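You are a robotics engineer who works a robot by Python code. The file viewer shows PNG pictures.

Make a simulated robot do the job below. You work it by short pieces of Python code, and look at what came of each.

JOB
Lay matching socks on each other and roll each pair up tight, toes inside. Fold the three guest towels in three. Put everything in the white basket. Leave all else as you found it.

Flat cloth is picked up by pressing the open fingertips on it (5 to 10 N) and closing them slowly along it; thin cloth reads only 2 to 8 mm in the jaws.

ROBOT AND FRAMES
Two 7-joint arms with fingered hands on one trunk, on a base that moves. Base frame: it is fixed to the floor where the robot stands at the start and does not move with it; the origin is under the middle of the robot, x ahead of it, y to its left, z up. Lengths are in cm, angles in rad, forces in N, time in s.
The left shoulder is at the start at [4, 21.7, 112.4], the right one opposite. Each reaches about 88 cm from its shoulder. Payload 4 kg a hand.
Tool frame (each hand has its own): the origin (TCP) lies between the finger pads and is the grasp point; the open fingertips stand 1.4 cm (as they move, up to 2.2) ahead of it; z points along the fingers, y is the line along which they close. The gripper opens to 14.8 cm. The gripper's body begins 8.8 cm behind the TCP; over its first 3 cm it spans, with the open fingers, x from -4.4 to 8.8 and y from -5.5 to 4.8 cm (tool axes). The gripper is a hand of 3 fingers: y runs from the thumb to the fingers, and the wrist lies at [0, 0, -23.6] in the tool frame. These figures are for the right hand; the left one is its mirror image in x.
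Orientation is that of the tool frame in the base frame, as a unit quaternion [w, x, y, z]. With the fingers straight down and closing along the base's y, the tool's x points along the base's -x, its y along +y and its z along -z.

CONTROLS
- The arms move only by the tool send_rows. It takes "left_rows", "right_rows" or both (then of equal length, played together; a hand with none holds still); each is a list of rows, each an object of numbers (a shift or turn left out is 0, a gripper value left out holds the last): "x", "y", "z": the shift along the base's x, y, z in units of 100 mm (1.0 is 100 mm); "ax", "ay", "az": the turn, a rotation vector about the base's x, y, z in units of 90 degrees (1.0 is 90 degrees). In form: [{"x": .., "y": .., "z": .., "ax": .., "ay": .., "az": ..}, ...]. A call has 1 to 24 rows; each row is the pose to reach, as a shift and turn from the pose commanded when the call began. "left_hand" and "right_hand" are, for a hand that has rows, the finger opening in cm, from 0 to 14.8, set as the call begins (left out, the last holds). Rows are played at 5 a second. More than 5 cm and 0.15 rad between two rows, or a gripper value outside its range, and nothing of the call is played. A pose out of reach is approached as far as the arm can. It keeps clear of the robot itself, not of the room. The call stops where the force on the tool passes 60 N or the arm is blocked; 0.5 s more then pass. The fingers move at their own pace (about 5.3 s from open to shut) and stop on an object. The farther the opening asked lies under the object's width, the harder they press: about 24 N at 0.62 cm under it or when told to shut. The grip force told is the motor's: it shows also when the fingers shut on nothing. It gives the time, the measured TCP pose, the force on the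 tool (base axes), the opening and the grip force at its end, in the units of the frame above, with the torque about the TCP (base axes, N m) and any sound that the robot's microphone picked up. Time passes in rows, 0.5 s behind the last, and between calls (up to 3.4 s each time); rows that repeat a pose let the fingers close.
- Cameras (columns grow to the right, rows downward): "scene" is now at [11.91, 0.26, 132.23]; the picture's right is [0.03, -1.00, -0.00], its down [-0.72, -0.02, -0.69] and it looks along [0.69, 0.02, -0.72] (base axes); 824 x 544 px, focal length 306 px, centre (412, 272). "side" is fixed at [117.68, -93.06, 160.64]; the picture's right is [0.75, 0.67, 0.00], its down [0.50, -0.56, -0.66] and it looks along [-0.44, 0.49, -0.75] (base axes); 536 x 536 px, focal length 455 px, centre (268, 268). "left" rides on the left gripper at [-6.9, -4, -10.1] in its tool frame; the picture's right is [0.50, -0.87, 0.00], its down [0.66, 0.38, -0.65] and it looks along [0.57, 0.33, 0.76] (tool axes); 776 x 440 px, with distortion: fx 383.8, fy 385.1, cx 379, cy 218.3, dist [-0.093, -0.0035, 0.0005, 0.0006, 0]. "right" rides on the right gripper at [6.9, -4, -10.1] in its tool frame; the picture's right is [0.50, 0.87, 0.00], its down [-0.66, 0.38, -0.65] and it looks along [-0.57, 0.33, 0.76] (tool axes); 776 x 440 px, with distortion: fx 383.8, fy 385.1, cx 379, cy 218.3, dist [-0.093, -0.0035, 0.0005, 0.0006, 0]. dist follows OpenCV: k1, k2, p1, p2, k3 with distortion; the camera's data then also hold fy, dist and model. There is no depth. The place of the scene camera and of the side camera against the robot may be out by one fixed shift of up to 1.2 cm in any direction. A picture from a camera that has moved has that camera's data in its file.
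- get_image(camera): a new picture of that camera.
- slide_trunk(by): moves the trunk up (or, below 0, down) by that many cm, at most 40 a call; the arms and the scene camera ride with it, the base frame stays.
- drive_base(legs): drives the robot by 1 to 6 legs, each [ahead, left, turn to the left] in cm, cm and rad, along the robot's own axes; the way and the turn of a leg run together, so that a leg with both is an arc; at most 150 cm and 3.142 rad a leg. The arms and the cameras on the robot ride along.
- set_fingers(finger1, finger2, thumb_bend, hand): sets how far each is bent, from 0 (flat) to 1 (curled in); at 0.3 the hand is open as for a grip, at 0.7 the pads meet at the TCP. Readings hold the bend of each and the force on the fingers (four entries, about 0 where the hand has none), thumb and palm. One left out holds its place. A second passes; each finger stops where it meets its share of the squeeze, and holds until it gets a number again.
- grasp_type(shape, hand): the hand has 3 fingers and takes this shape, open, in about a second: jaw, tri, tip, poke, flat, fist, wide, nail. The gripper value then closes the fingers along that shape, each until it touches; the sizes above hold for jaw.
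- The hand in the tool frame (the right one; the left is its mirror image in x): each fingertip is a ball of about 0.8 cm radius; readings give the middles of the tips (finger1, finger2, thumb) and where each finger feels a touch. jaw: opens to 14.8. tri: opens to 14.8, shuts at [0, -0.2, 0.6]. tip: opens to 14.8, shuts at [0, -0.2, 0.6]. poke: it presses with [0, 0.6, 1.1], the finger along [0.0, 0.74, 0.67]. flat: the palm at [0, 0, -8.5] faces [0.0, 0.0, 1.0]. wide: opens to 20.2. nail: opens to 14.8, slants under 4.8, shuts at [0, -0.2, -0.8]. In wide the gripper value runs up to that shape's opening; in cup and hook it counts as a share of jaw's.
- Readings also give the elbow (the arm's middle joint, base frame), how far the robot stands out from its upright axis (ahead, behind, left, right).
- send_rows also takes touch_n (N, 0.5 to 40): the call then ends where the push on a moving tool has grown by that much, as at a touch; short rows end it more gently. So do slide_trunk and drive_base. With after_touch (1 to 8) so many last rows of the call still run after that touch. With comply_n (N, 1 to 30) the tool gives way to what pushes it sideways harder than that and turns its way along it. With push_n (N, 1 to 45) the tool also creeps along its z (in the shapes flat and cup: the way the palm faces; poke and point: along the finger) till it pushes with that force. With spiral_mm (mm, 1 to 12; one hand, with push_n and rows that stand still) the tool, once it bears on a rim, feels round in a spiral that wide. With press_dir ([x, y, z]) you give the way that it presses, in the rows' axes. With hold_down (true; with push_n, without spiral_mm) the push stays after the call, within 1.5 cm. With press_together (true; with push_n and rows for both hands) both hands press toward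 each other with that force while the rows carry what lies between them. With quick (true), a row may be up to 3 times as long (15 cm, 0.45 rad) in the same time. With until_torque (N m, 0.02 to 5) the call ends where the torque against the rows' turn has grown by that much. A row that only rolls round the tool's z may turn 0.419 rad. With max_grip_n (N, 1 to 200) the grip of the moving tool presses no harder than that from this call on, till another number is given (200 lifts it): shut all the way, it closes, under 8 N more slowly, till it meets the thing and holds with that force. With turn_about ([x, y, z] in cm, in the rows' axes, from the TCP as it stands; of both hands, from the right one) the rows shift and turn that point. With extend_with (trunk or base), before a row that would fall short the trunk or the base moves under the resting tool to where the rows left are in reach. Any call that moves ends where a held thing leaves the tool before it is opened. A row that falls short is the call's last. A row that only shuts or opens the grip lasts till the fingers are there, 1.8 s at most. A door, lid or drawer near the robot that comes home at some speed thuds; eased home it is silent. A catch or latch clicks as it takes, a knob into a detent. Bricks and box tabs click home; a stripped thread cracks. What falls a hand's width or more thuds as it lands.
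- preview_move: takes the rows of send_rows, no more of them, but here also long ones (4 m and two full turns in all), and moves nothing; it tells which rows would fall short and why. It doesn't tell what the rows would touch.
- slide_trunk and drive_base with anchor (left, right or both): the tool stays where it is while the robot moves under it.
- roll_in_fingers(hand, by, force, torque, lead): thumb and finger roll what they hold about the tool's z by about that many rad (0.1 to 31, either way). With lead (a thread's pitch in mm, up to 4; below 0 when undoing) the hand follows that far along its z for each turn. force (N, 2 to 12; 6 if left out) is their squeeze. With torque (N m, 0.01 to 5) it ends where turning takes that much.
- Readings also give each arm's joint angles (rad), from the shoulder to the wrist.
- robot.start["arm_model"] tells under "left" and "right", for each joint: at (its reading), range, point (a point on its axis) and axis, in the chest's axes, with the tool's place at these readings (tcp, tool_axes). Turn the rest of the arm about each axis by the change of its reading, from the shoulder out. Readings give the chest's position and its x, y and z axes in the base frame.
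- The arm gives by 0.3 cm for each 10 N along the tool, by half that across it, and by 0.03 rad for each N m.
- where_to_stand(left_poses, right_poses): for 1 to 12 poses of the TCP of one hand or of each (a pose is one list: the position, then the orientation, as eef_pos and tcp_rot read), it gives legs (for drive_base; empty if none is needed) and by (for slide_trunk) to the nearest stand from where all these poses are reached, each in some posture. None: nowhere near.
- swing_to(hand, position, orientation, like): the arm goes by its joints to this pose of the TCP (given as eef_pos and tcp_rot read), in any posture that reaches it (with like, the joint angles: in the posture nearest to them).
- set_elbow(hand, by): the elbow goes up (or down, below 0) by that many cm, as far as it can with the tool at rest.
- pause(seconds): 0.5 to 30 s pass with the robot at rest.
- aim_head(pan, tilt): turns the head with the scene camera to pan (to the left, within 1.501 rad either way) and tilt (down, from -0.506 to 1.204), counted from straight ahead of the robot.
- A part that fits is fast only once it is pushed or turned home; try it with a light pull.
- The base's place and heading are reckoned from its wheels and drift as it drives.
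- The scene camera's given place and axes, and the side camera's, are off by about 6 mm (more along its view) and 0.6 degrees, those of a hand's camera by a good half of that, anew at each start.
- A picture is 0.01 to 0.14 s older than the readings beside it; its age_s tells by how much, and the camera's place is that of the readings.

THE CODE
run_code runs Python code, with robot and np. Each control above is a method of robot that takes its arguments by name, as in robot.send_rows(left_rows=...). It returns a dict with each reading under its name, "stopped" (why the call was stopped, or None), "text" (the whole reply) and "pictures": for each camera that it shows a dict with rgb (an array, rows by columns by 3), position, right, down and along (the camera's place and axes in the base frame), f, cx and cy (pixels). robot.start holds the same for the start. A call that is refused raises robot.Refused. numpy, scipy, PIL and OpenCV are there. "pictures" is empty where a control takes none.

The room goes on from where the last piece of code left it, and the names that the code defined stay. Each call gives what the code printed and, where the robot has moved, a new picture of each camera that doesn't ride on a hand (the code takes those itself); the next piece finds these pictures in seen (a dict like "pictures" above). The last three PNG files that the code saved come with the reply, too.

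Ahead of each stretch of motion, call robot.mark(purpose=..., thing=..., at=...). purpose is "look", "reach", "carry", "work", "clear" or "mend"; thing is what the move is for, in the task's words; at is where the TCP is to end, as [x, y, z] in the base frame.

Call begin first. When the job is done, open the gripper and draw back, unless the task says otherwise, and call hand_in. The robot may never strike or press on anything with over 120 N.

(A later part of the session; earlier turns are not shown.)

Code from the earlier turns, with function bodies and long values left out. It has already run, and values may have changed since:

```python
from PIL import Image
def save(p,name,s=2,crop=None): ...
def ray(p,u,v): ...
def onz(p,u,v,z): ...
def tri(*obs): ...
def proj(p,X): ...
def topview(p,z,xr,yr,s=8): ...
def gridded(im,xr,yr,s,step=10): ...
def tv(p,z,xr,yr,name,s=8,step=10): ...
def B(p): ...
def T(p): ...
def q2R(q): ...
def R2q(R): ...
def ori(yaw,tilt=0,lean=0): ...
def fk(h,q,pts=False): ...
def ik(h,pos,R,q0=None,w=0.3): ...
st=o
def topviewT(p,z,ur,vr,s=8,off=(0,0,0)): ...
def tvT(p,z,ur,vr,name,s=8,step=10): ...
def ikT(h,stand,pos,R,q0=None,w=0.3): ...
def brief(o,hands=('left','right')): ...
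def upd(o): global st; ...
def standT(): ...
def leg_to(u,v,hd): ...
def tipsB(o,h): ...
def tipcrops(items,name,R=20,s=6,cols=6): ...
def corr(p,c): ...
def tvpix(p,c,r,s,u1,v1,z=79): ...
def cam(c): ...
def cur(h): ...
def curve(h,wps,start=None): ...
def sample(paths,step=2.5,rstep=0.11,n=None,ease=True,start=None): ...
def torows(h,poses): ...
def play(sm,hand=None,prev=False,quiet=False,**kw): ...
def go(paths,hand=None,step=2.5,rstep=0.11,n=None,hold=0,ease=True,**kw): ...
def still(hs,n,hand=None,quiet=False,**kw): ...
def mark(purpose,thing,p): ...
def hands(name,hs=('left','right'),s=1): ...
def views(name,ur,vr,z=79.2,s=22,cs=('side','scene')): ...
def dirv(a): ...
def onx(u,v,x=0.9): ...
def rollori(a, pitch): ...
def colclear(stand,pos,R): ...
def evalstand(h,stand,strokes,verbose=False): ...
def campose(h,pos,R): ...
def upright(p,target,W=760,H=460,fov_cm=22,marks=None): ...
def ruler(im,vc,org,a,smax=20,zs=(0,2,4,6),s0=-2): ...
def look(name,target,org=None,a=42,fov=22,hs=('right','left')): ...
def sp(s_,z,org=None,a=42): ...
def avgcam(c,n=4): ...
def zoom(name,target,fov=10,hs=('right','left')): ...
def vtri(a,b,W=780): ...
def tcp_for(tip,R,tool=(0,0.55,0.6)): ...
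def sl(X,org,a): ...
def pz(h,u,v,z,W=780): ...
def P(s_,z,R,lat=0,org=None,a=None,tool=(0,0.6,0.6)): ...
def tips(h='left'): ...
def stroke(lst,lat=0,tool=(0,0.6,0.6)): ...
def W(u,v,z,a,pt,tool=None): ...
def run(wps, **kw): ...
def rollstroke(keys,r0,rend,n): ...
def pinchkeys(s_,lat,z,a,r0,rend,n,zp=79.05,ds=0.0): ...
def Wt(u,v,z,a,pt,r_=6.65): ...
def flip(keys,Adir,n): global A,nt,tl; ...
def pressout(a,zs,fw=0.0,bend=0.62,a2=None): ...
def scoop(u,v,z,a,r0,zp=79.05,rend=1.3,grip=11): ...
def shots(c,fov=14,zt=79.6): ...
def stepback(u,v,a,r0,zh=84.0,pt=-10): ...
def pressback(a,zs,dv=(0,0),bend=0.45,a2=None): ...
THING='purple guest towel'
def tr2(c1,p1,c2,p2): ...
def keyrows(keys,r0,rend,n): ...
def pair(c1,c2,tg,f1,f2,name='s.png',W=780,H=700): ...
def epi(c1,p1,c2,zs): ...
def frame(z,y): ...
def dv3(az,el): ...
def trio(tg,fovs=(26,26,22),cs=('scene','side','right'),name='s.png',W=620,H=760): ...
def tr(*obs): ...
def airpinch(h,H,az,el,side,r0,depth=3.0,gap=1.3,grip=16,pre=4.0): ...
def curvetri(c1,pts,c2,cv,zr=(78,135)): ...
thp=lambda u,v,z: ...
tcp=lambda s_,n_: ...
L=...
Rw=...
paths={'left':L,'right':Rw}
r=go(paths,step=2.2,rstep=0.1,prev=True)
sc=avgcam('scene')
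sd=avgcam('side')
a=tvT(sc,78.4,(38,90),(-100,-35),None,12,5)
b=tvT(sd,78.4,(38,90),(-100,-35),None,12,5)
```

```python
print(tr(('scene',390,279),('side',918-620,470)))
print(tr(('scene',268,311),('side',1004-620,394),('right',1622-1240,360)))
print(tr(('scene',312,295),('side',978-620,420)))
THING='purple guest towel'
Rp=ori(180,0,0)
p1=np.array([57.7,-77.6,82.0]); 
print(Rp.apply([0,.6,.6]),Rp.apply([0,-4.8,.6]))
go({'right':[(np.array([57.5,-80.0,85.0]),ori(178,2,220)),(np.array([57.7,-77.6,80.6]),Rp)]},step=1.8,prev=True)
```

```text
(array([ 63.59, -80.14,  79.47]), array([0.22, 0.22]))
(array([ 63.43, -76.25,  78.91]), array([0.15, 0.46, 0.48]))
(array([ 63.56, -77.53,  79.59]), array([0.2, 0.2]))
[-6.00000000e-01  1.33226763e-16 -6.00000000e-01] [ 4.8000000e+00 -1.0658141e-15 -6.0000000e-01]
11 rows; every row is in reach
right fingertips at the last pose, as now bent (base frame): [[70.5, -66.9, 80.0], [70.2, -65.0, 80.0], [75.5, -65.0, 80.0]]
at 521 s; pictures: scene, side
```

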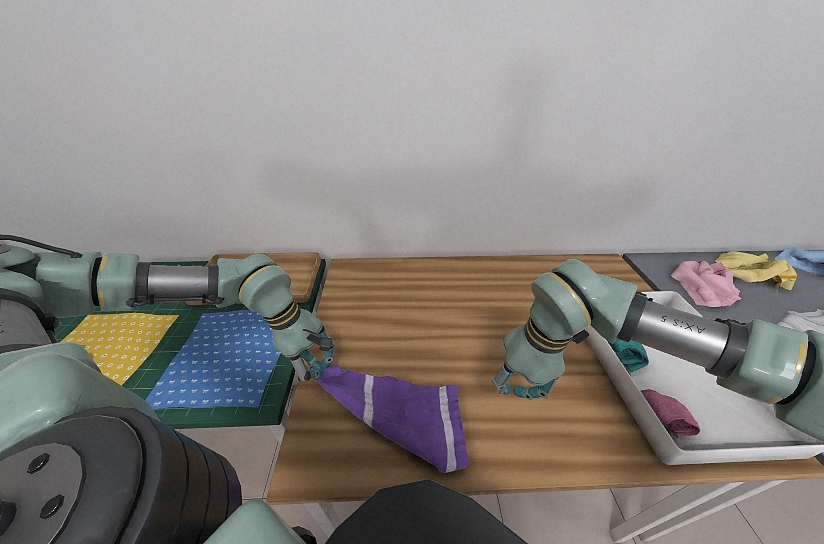

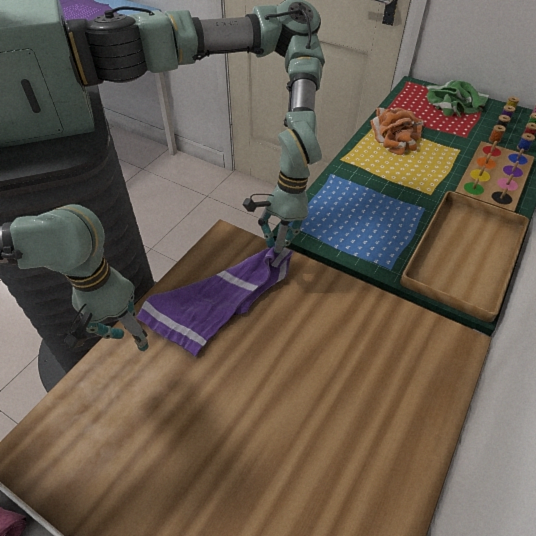

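```python
mark('reach',THING,(57.4,-77.5,80))
go({'right':[(np.array([57.2,-79.3,85.5]),ori(178,2,220)),(np.array([57.4,-77.5,81.2]),Rp)]},step=2.0,quiet=True)
go({'right':[(np.array([57.4,-77.5,79.4]),Rp)]},step=0.45,ease=False,touch_n=4)
print(T(tipsB(st,'right')).round(2))
mark('work',THING,(57.4,-77.5,80))
still(('right',),14,hand={'right':0},push_n=7,max_grip_n=16)
print(T(tipsB(st,'right')).round(2))
trio((59,-77,79.5),(20,20,16))
```

```text
t 525.9 stopped: stopped in row 5 (right hand): the force on the tool changed by as much as was asked; the commanded pose now lies on the row's line, as far along as the tool got
  right T [ 57.43 -77.48  79.8 ] F [-1.5, -1.3, 2.0] w 3.84 gf 0.1 bend [0.68, 0.68, 0.49] ff [0.1, 0.0, 0.0, 0.0, 0.0, 0.0] q [ 1.29 -0.33 -1.87  1.15 -2.18  1.52  0.41]
[[ 56.74 -78.49  79.11]
 [ 56.82 -76.49  79.23]
 [ 62.14 -77.35  79.2 ]]
t 528.9 stopped: None
  right T [ 57.42 -77.38  79.85] F [-1.4, 0.5, 6.3] w 0.2 gf 16.4 bend [0.7, 0.71, 0.66] ff [0.0, 0.0, 0.0, 0.1, 0.1, 0.0] q [ 1.29 -0.34 -1.87  1.15 -2.18  1.52  0.41]
[[ 57.18 -78.04  79.31]
 [ 57.36 -76.95  79.16]
 [ 59.04 -77.41  79.27]]
at 529 s; pictures: scene, side, s.png
```

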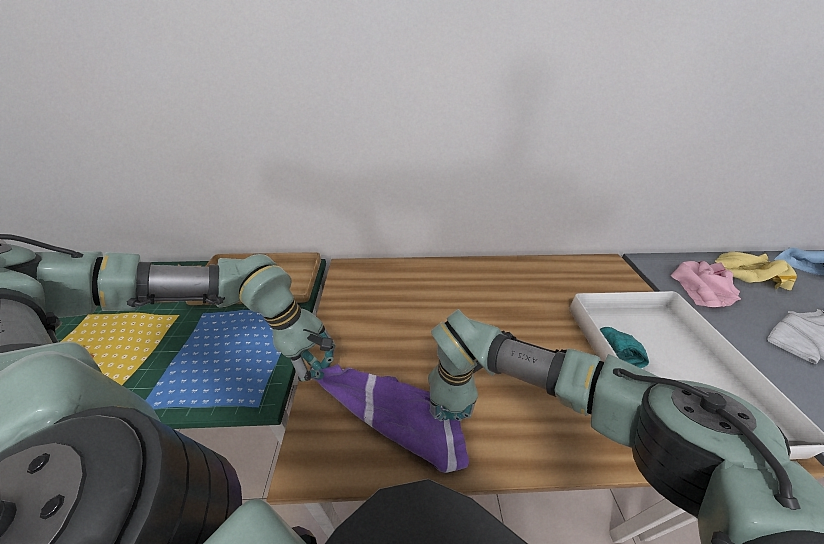

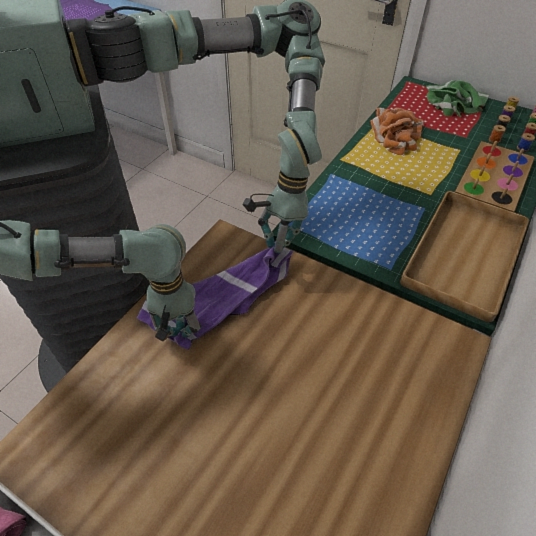

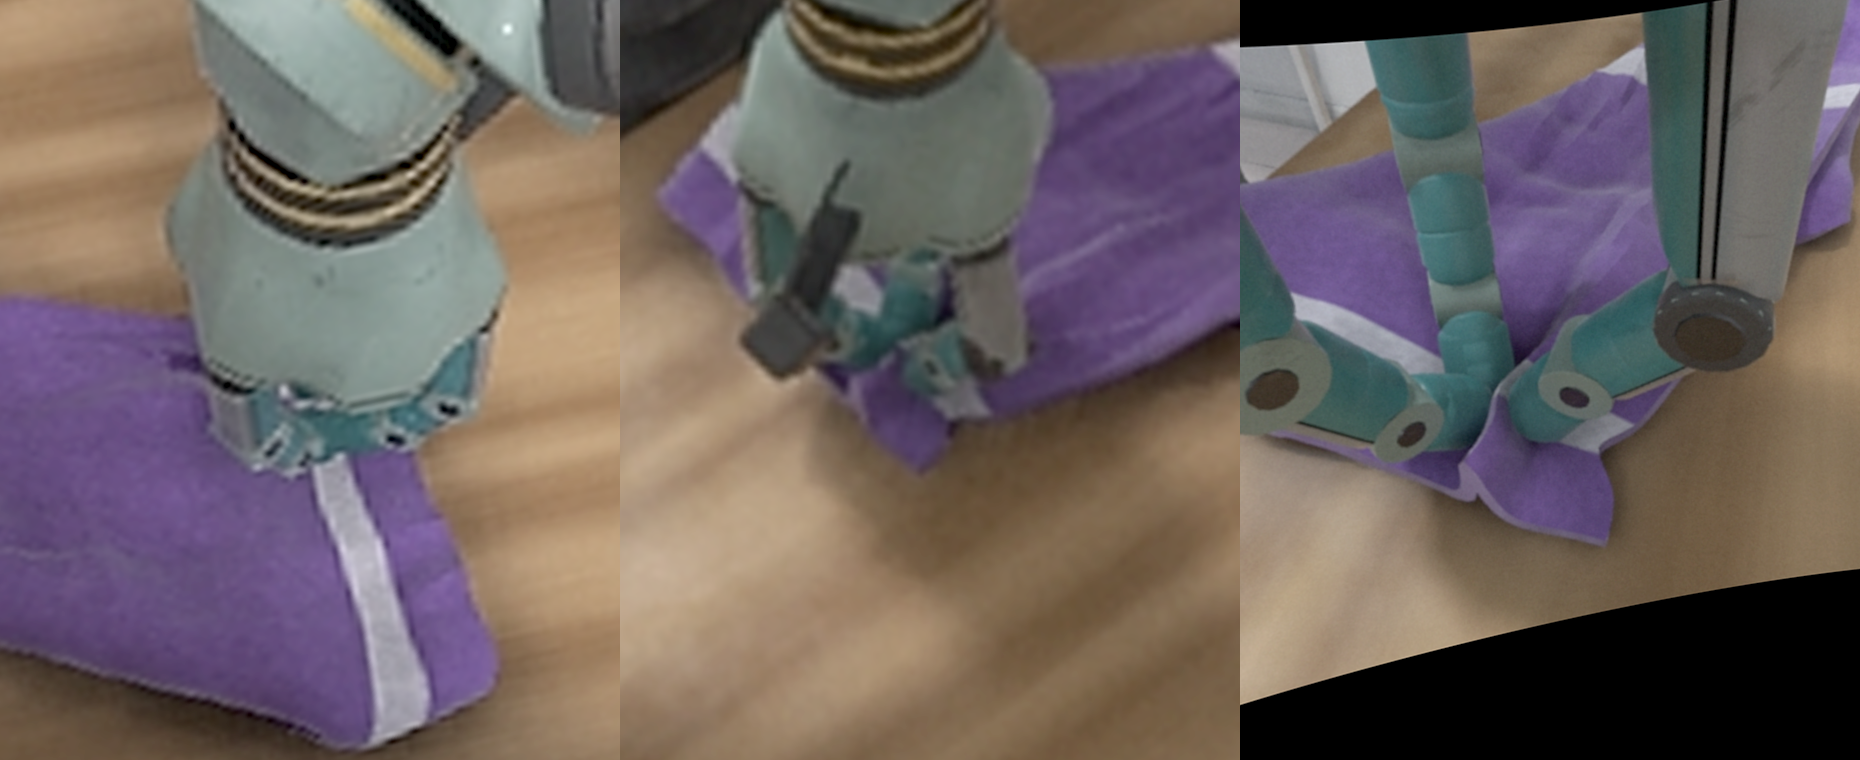

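```python
A=np.array
pl,Rl=cur('left');pr,Rr=cur('right')
Lw=[(A([63.5,-54.5,92.]),ori(-3,14,90)),(A([57,-60,102.]),ori(0,12,90)),(A([53,-64,106.]),ori(0,10,90))]
Rw=[(A([57.4,-80.0,87.]),ori(180,3,250)),(A([55,-86.8,100.]),ori(180,8,270)),(A([53,-91.3,106.]),ori(180,10,270))]
for a,b in zip(Lw,Rw): print(np.linalg.norm(a[0]-b[0]))
L2=[(A([53,-64,96.]),ori(0,10,90)),(A([61,-64,87.]),ori(0,10,90)),(A([70,-64,80.5]),ori(0,10,90))]
R2=[(A([53,-91.3,96.]),ori(180,10,270)),(A([61,-91.3,87.]),ori(180,14,220)),(A([70,-91.3,80.5]),ori(180,22,195))]
go({'left':Lw+L2,'right':Rw+R2},prev=True)
print(robot.start['arm_model']['left'] if False else [j['range'] for j in robot.start['arm_model']['left']['joints']] if 'joints' in robot.start['arm_model']['left'] else robot.start['arm_model']['left'].keys())
```

```text
26.691946350912666
26.948840420322355
27.299999999999997
27 rows; left hand would fall short: row 9, 10, 11, 12, 13, 14, 15, 16, 17 (row 9: joint 4 at its end (1 is at the shoulder); short by 1.7 cm and 0.0 rad; another posture of the arm reaches the last pose; with extend_with the robot looks for a place from which the rows are in reach)
left fingertips at the last pose, as now bent (base frame): [[80.7, -50.7, 80.2], [80.2, -49.9, 79.8], [78.6, -50.7, 80.0]]
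right fingertips at the last pose, as now bent (base frame): [[85.7, -77.7, 79.6], [85.5, -76.7, 79.6], [87.1, -76.9, 80.2]]
dict_keys(['at', 'range', 'point', 'axis', 'slides', 'tcp', 'tool_axes'])
at 529 s; pictures: scene, side
```

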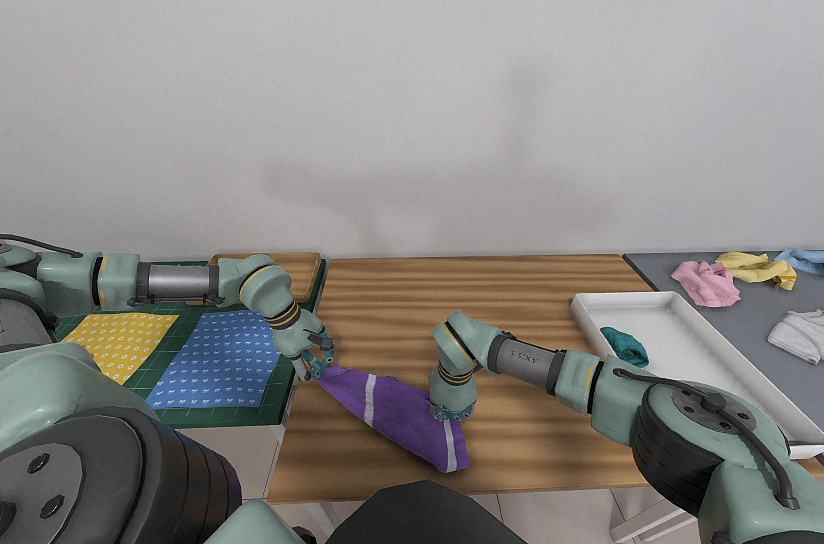

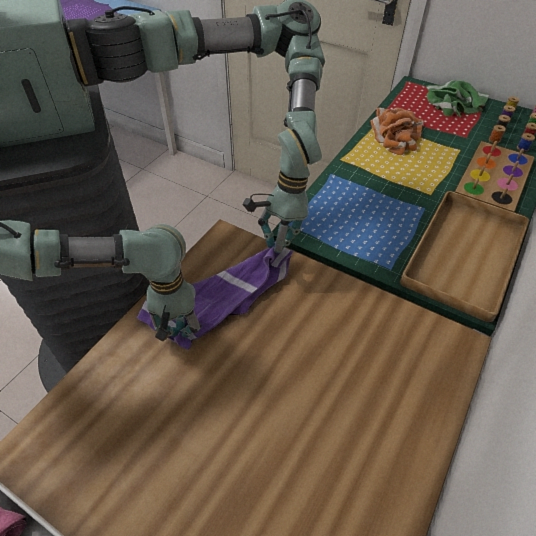

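```python
print(robot.start['arm_model']['left']['range'])
Lw=[(A([63.5,-54.5,92.]),ori(-3,15,70)),(A([57,-60,101.]),ori(0,17,30)),(A([53,-64,105.]),ori(0,22,10))]
Rw=[(A([57.4,-80.0,87.]),ori(180,3,250)),(A([55,-86.8,99.]),ori(180,8,270)),(A([53,-91.3,105.]),ori(180,10,270))]
L2=[(A([53,-64,96.]),ori(0,22,10)),(A([62,-64,87.]),ori(0,15,30)),(A([72,-64,80.5]),ori(0,10,60))]
R2=[(A([53,-91.3,96.]),ori(180,10,270)),(A([62,-91.3,87.]),ori(180,14,220)),(A([72,-91.3,80.5]),ori(180,24,190))]
r=go({'left':Lw+L2,'right':Rw+R2},prev=True)
```

```text
[[-1.15192, 2.96706], [-0.40143, 2.56563], [-2.56563, 2.56563], [0.03491, 2.51327], [-2.86234, 2.86234], [-2.86234, 2.86234], [-3.00197, 3.00197]]
27 rows; every row is in reach
left fingertips at the last pose, as now bent (base frame): [[82.6, -50.3, 80.2], [82.1, -49.5, 79.9], [80.5, -50.3, 80.2]]
right fingertips at the last pose, as now bent (base frame): [[87.7, -77.3, 79.6], [87.5, -76.3, 79.6], [89.1, -76.5, 80.3]]
at 529 s; pictures: scene, side
```

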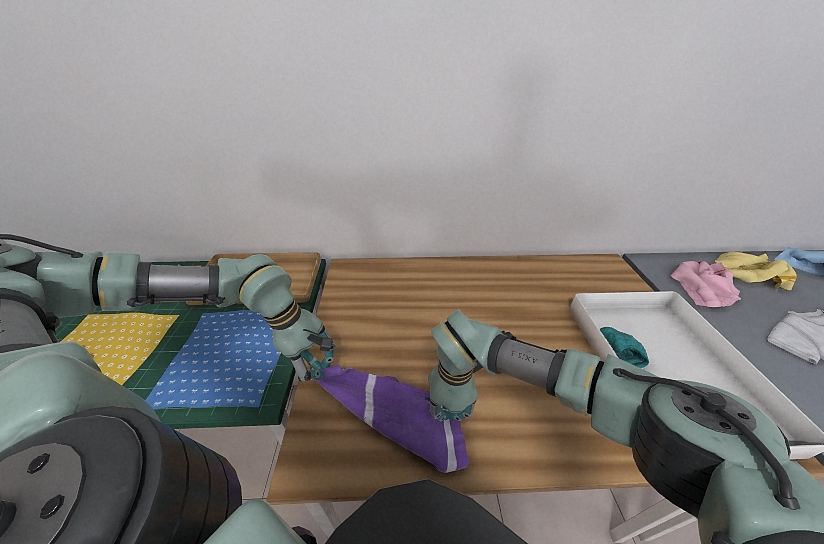

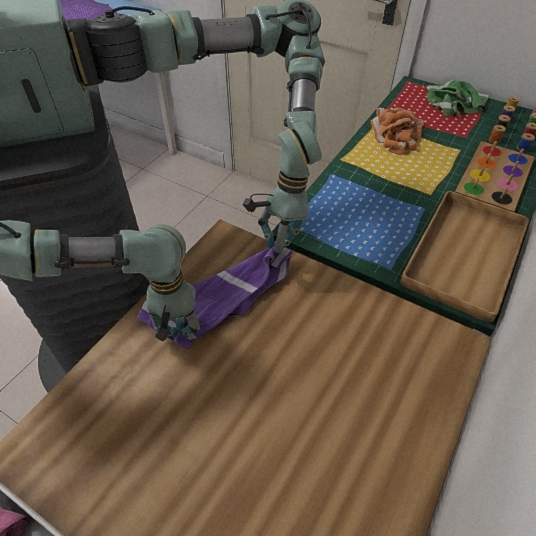

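```python
mark('work',THING,(53,-91.3,105))
go({'left':Lw,'right':Rw},step=1.8)
trio((53,-78,95),(50,50,50))
```

```text
t 532.9 stopped: None
  left T [ 53.07 -63.96 105.02] F [0.0, -0.3, -1.2] w 1.02 gf 15.8 bend [0.72, 0.72, 0.63] ff [0.0, 0.0, 0.0, 0.1, 0.0, 0.1] q [ 1.93  1.29 -1.79  2.33 -1.61  1.78 -1.99]
  right T [ 52.94 -91.45 104.76] F [-0.5, 0.2, -0.7] w 0.2 gf 16.3 bend [0.7, 0.71, 0.66] ff [0.0, 0.1, 0.1, 0.0, 0.0, 0.1] q [ 1.72  0.15 -1.59  1.56 -1.83  1.76  0.17]
at 534 s; pictures: scene, side, s.png
```

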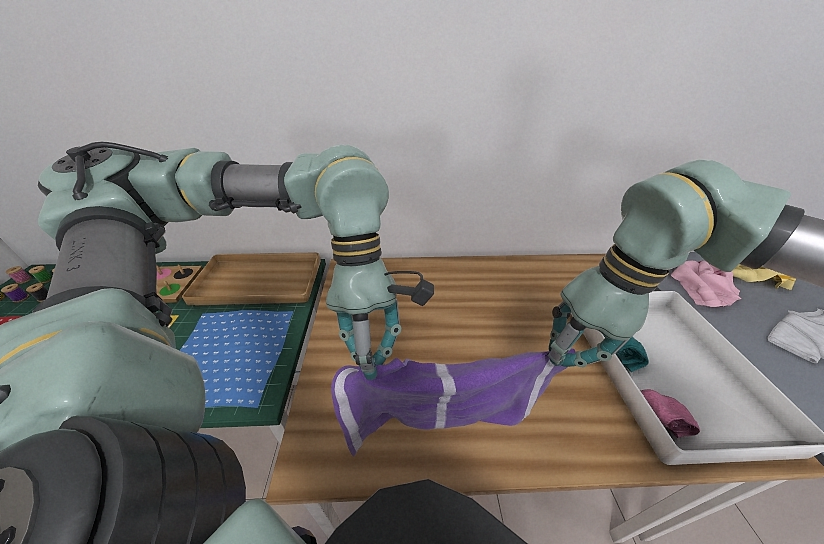

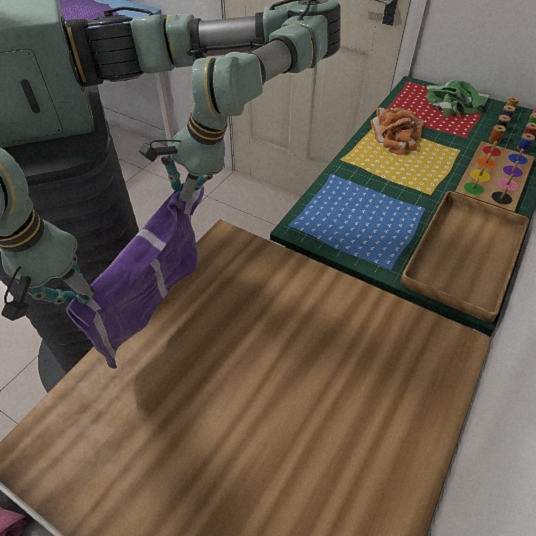

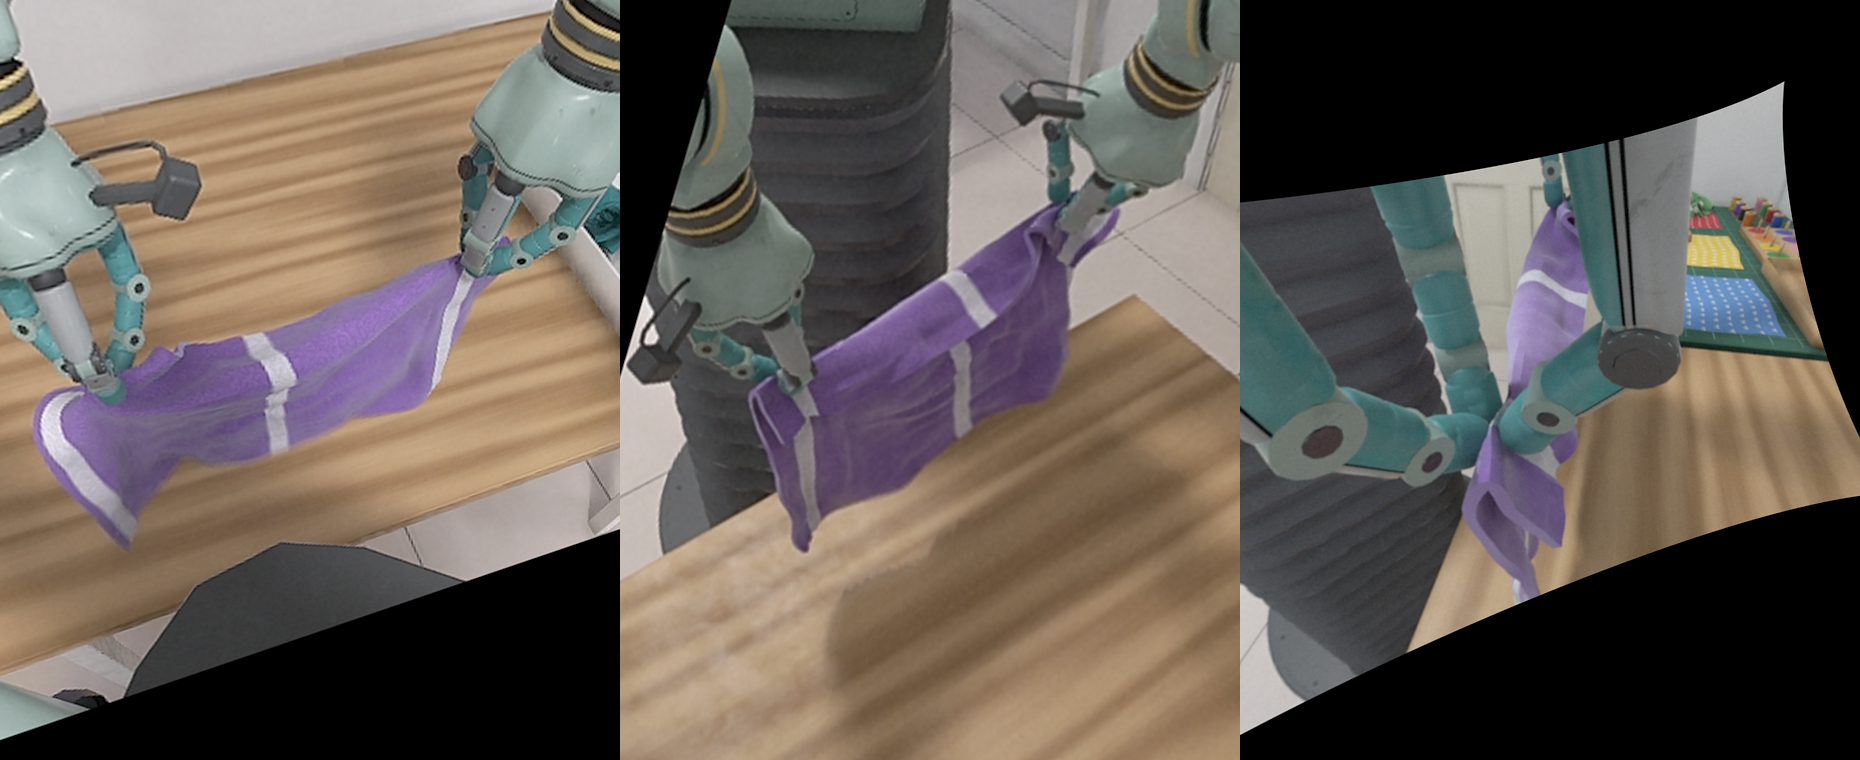

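```python
vl,vr=-63.7,-91.7
L2=[(A([52.3,vl,100.]),ori(0,22,10)),(A([56,vl,94.5]),ori(0,17,20)),(A([62.5,vl,88.5]),ori(0,8,70)),(A([69,vl,85]),ori(0,11,130)),(A([73.5,vl,84]),ori(0,15,150))]
R2=[(A([52.3,vr,100.]),ori(180,10,270)),(A([56,vr,94.5]),ori(180,11,250)),(A([62.5,vr,88.5]),ori(180,15,215)),(A([69,vr,85]),ori(180,21,195)),(A([73.5,vr,84]),ori(180,25,190))]
r=go({'left':L2,'right':R2},prev=True)
if 'every row is in reach' in r['text']:
    mark('work',THING,(73.5,vr,84))
    go({'left':L2,'right':R2},step=1.6)
    trio((64,-78,80),(50,50,30))
```

```text
15 rows; every row is in reach
left fingertips at the last pose, as now bent (base frame): [[84.1, -49.8, 83.7], [83.5, -49.0, 83.2], [82.1, -49.8, 83.1]]
right fingertips at the last pose, as now bent (base frame): [[89.3, -77.4, 83.3], [89.1, -76.4, 83.3], [90.7, -76.4, 84.1]]
t 540.3 stopped: None
  left T [ 73.44 -63.78  83.97] F [-0.6, -0.3, -0.3] w 1.02 gf 16.0 bend [0.72, 0.71, 0.63] ff [0.1, 0.0, 0.0, 0.0, 0.1, 0.0] q [ 1.49  1.24 -2.    2.   -2.4   1.17 -1.82]
  right T [ 73.58 -91.73  83.9 ] F [-1.4, 0.6, -1.9] w 0.2 gf 16.8 bend [0.71, 0.71, 0.66] ff [0.0, 0.0, 0.1, 0.0, 0.0, 0.0] q [ 1.27 -0.26 -1.62  0.69 -2.13  1.09  0.01]
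at 540 s; pictures: scene, side, s.png
```

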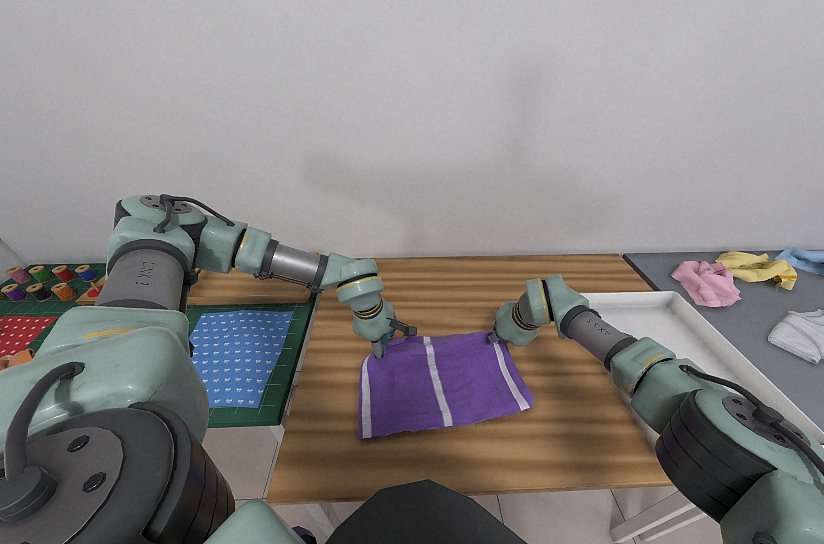

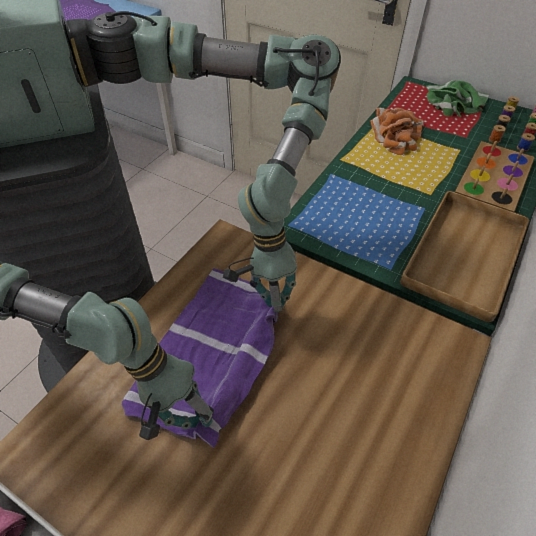

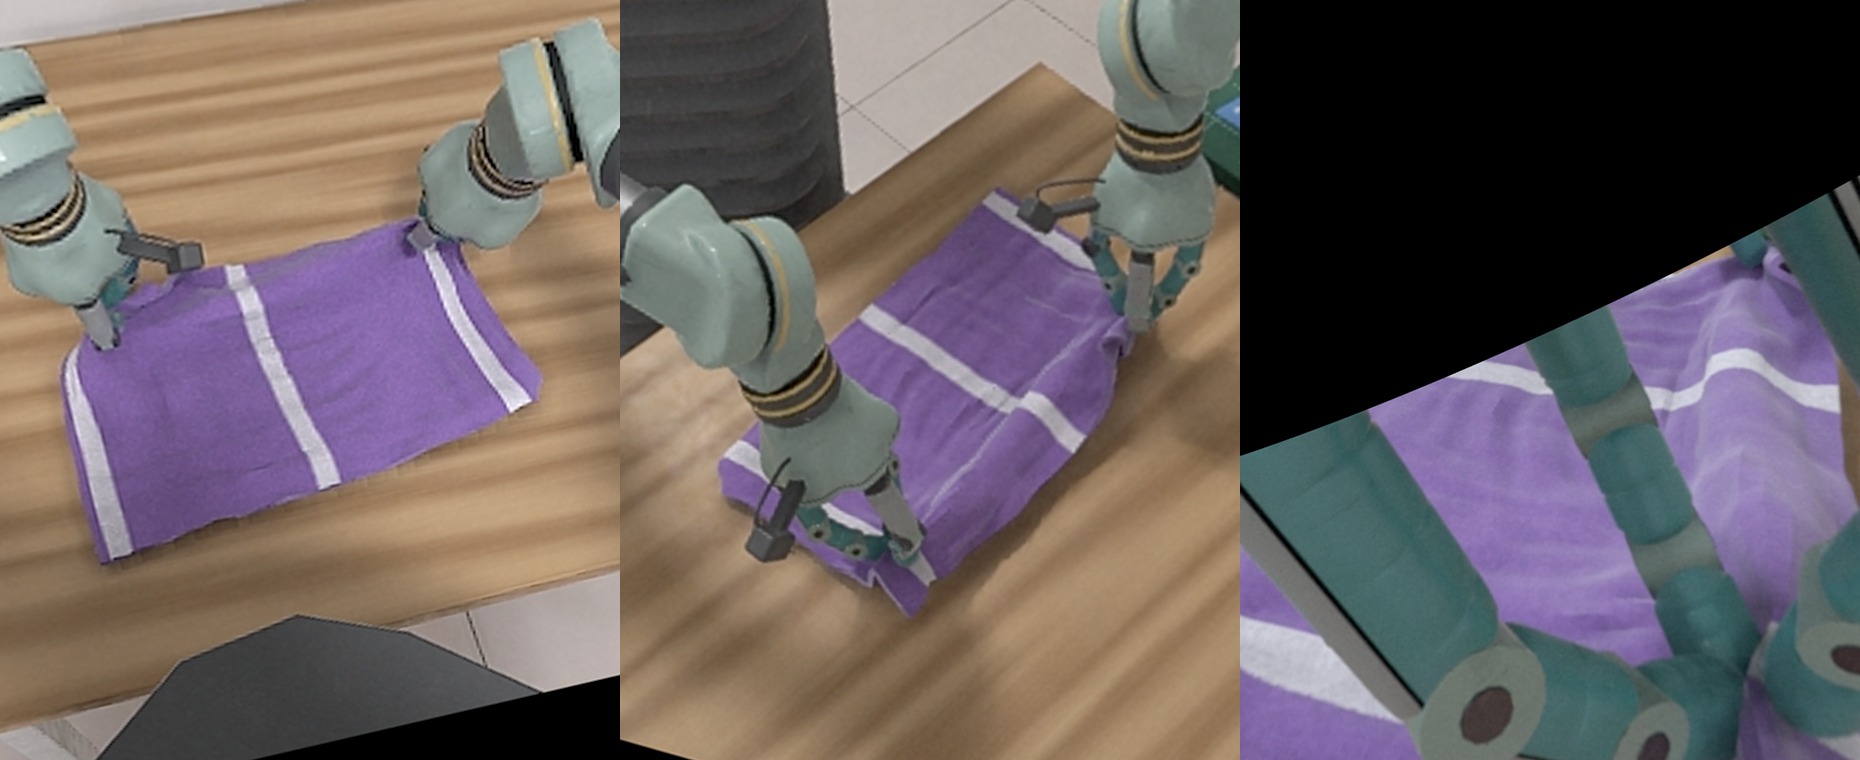

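```python
trio((73.5,-63,81),(20,20,20),cs=('scene','side','left'))
save(avgcam('left'),'a.png',2)
```

```text
at 540 s; pictures: s.png, a.png
```

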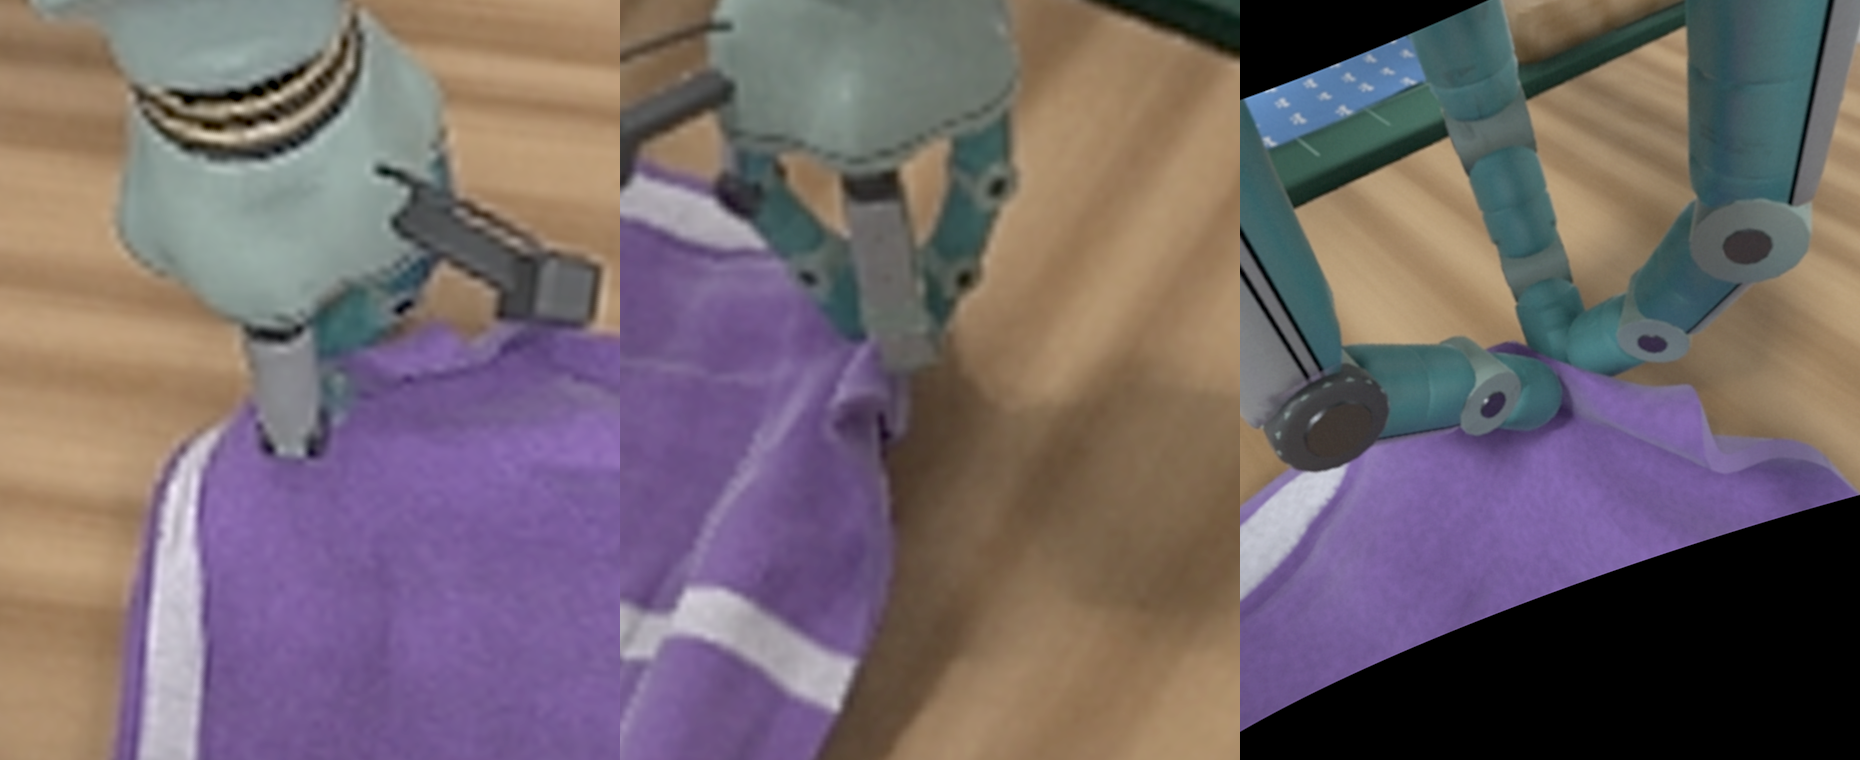

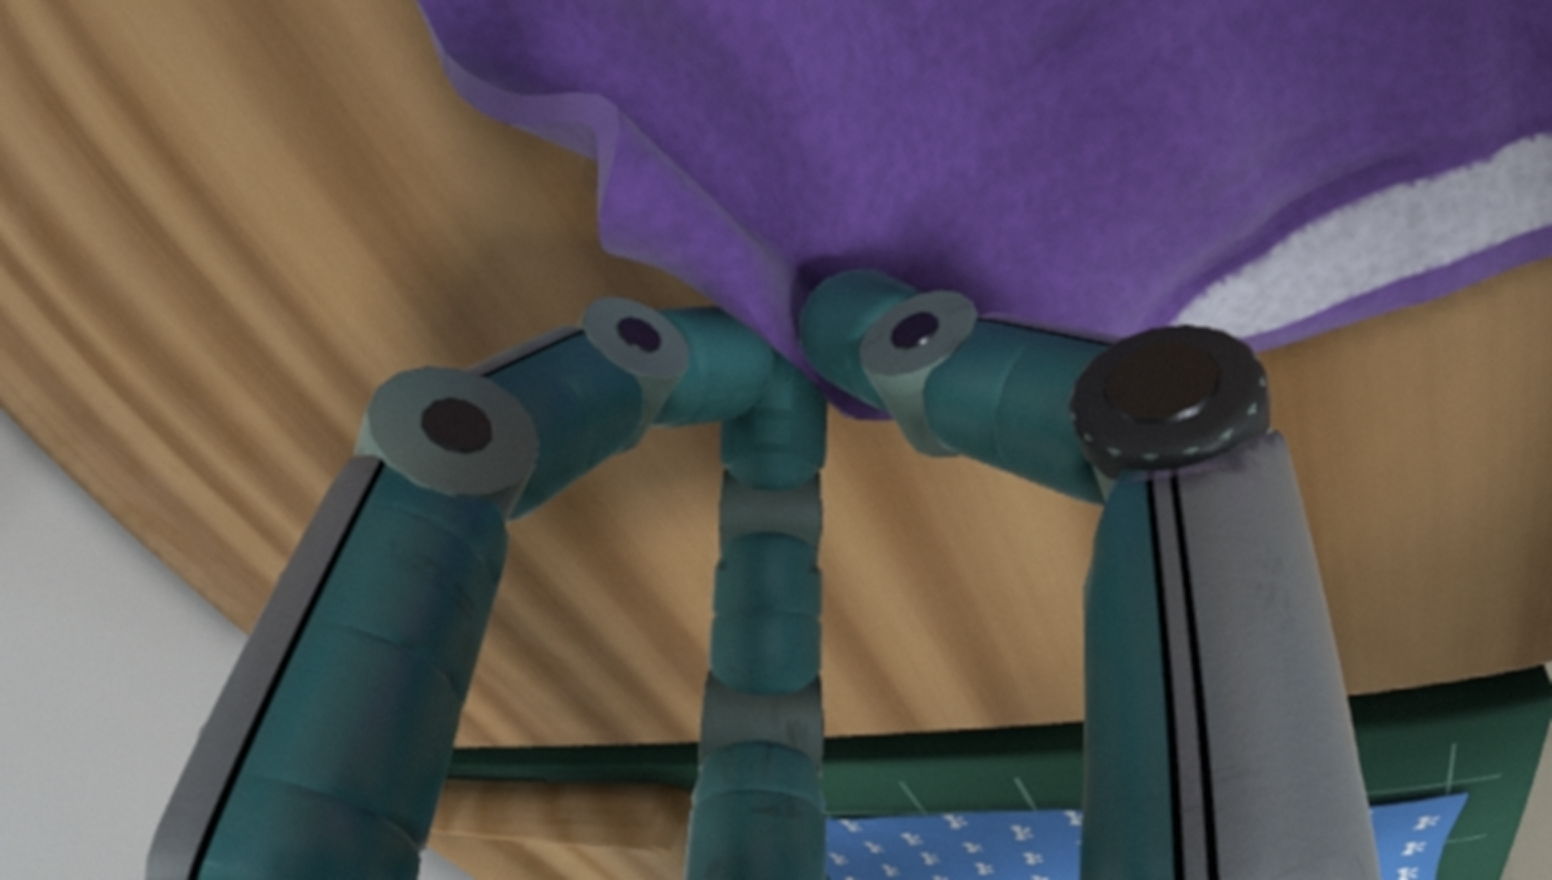

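```python
trio((73.5,-63,81),(14,14,16),cs=('scene','side','right'))
save(avgcam('right'),'a.png',2)
```

```text
at 540 s; pictures: s.png, a.png
```

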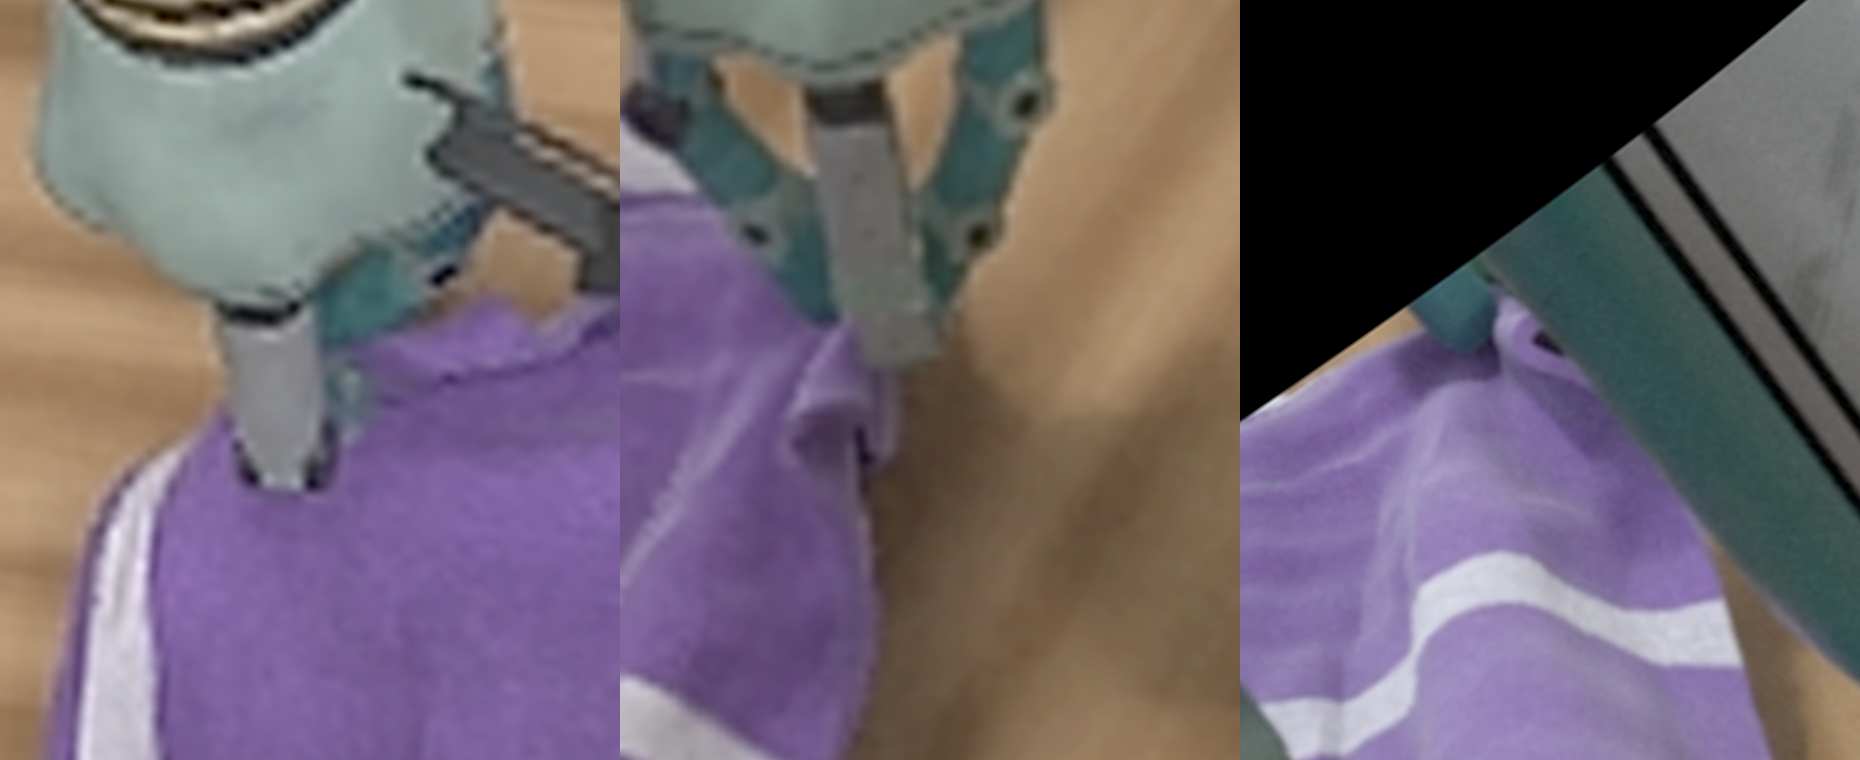

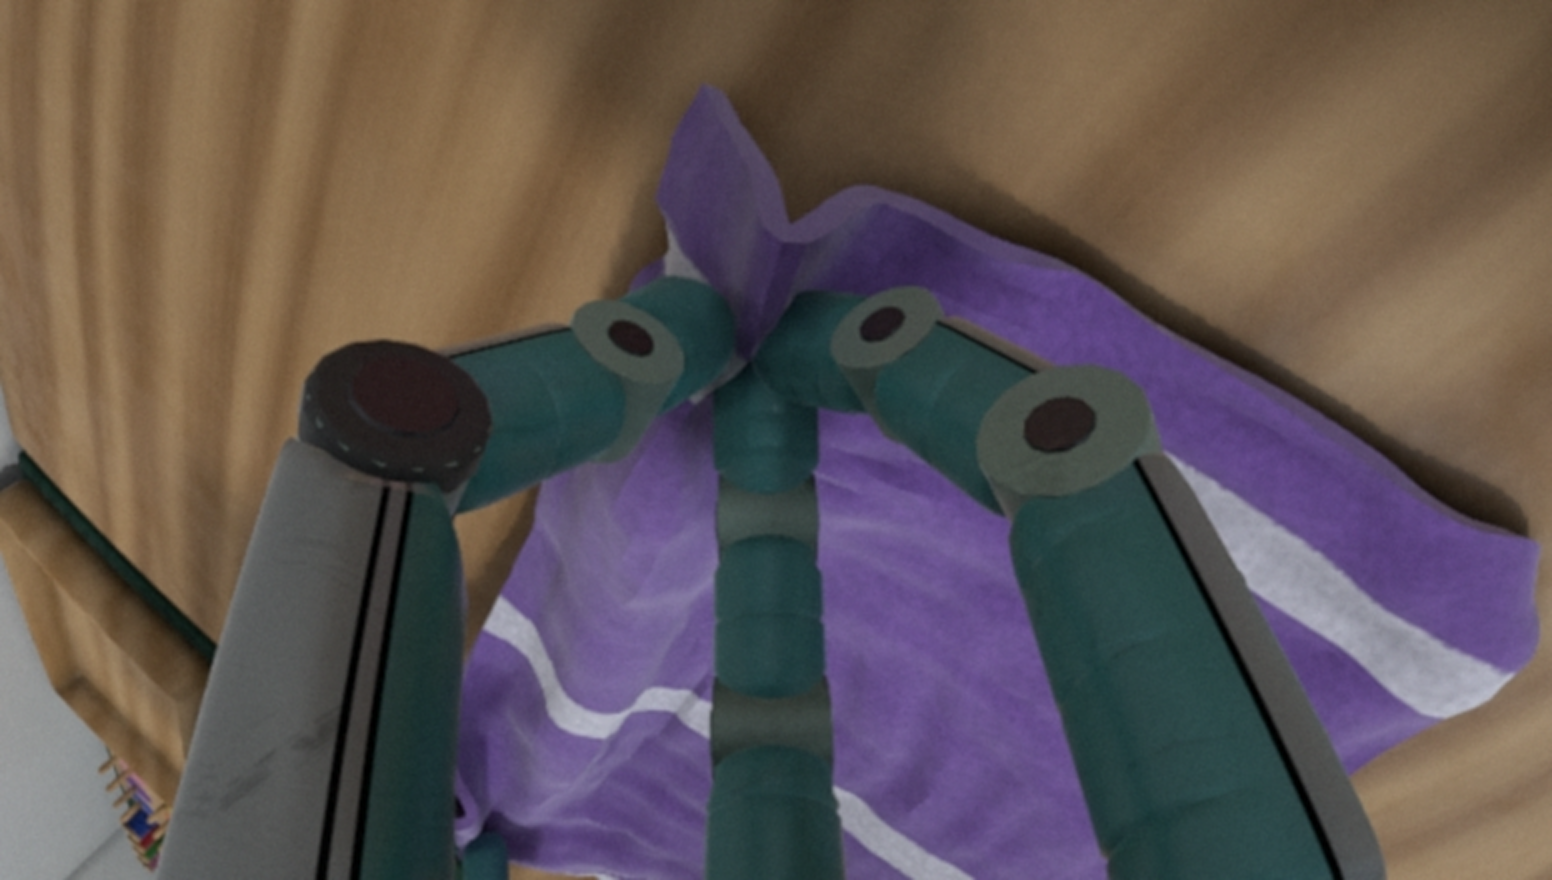

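```python
L3=[(A([72.6,-64.0,82.6]),ori(0,13,145)),(A([70.8,-64.3,81.2]),ori(0,8,130))]
R3=[(A([72.7,-91.7,82.4]),ori(180,23,190)),(A([71.0,-91.7,80.8]),ori(180,19,190))]
mark('work',THING,(71,-91.7,80.8))
go({'left':L3,'right':R3},step=0.9)
mark('clear',THING,(71,-91.7,80.8))
upd(robot.set_fingers(hand='right',finger1=0.68,finger2=0.68,thumb_bend=0.49))
upd(robot.set_fingers(hand='left',finger1=0.68,finger2=0.68,thumb_bend=0.49))
brief(st)
trio((64,-78,80),(50,50,30))
```

```text
t 543.0 stopped: None
  left T [ 70.82 -64.24  81.17] F [0.0, -0.4, 0.2] w 1.02 gf 15.9 bend [0.72, 0.71, 0.63] ff [0.0, 0.0, 0.0, 0.0, 0.0, 0.0] q [ 1.47  1.18 -2.05  1.94 -2.25  1.11 -1.85]
  right T [ 70.97 -91.68  80.86] F [-0.9, 1.0, -1.6] w 0.2 gf 16.1 bend [0.71, 0.71, 0.66] ff [0.0, 0.0, 0.1, 0.1, 0.1, 0.0] q [ 1.25 -0.26 -1.66  0.67 -2.13  1.16 -0.02]
t 545.5 stopped: None
  left T [ 70.82 -64.23  81.17] F [0.1, -0.2, 0.0] w 3.88 gf 0.0 bend [0.68, 0.68, 0.49] ff [0.0, 0.0, 0.0, 0.0, 0.0, 0.0] q [ 1.47  1.18 -2.05  1.94 -2.25  1.11 -1.85]
  right T [ 70.96 -91.67  80.87] F [-1.0, 0.9, -1.5] w 3.84 gf 0.1 bend [0.68, 0.68, 0.49] ff [0.1, 0.0, 0.1, 0.0, 0.0, 0.0] q [ 1.25 -0.26 -1.66  0.67 -2.13  1.16 -0.02]
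at 546 s; pictures: scene, side, s.png
```

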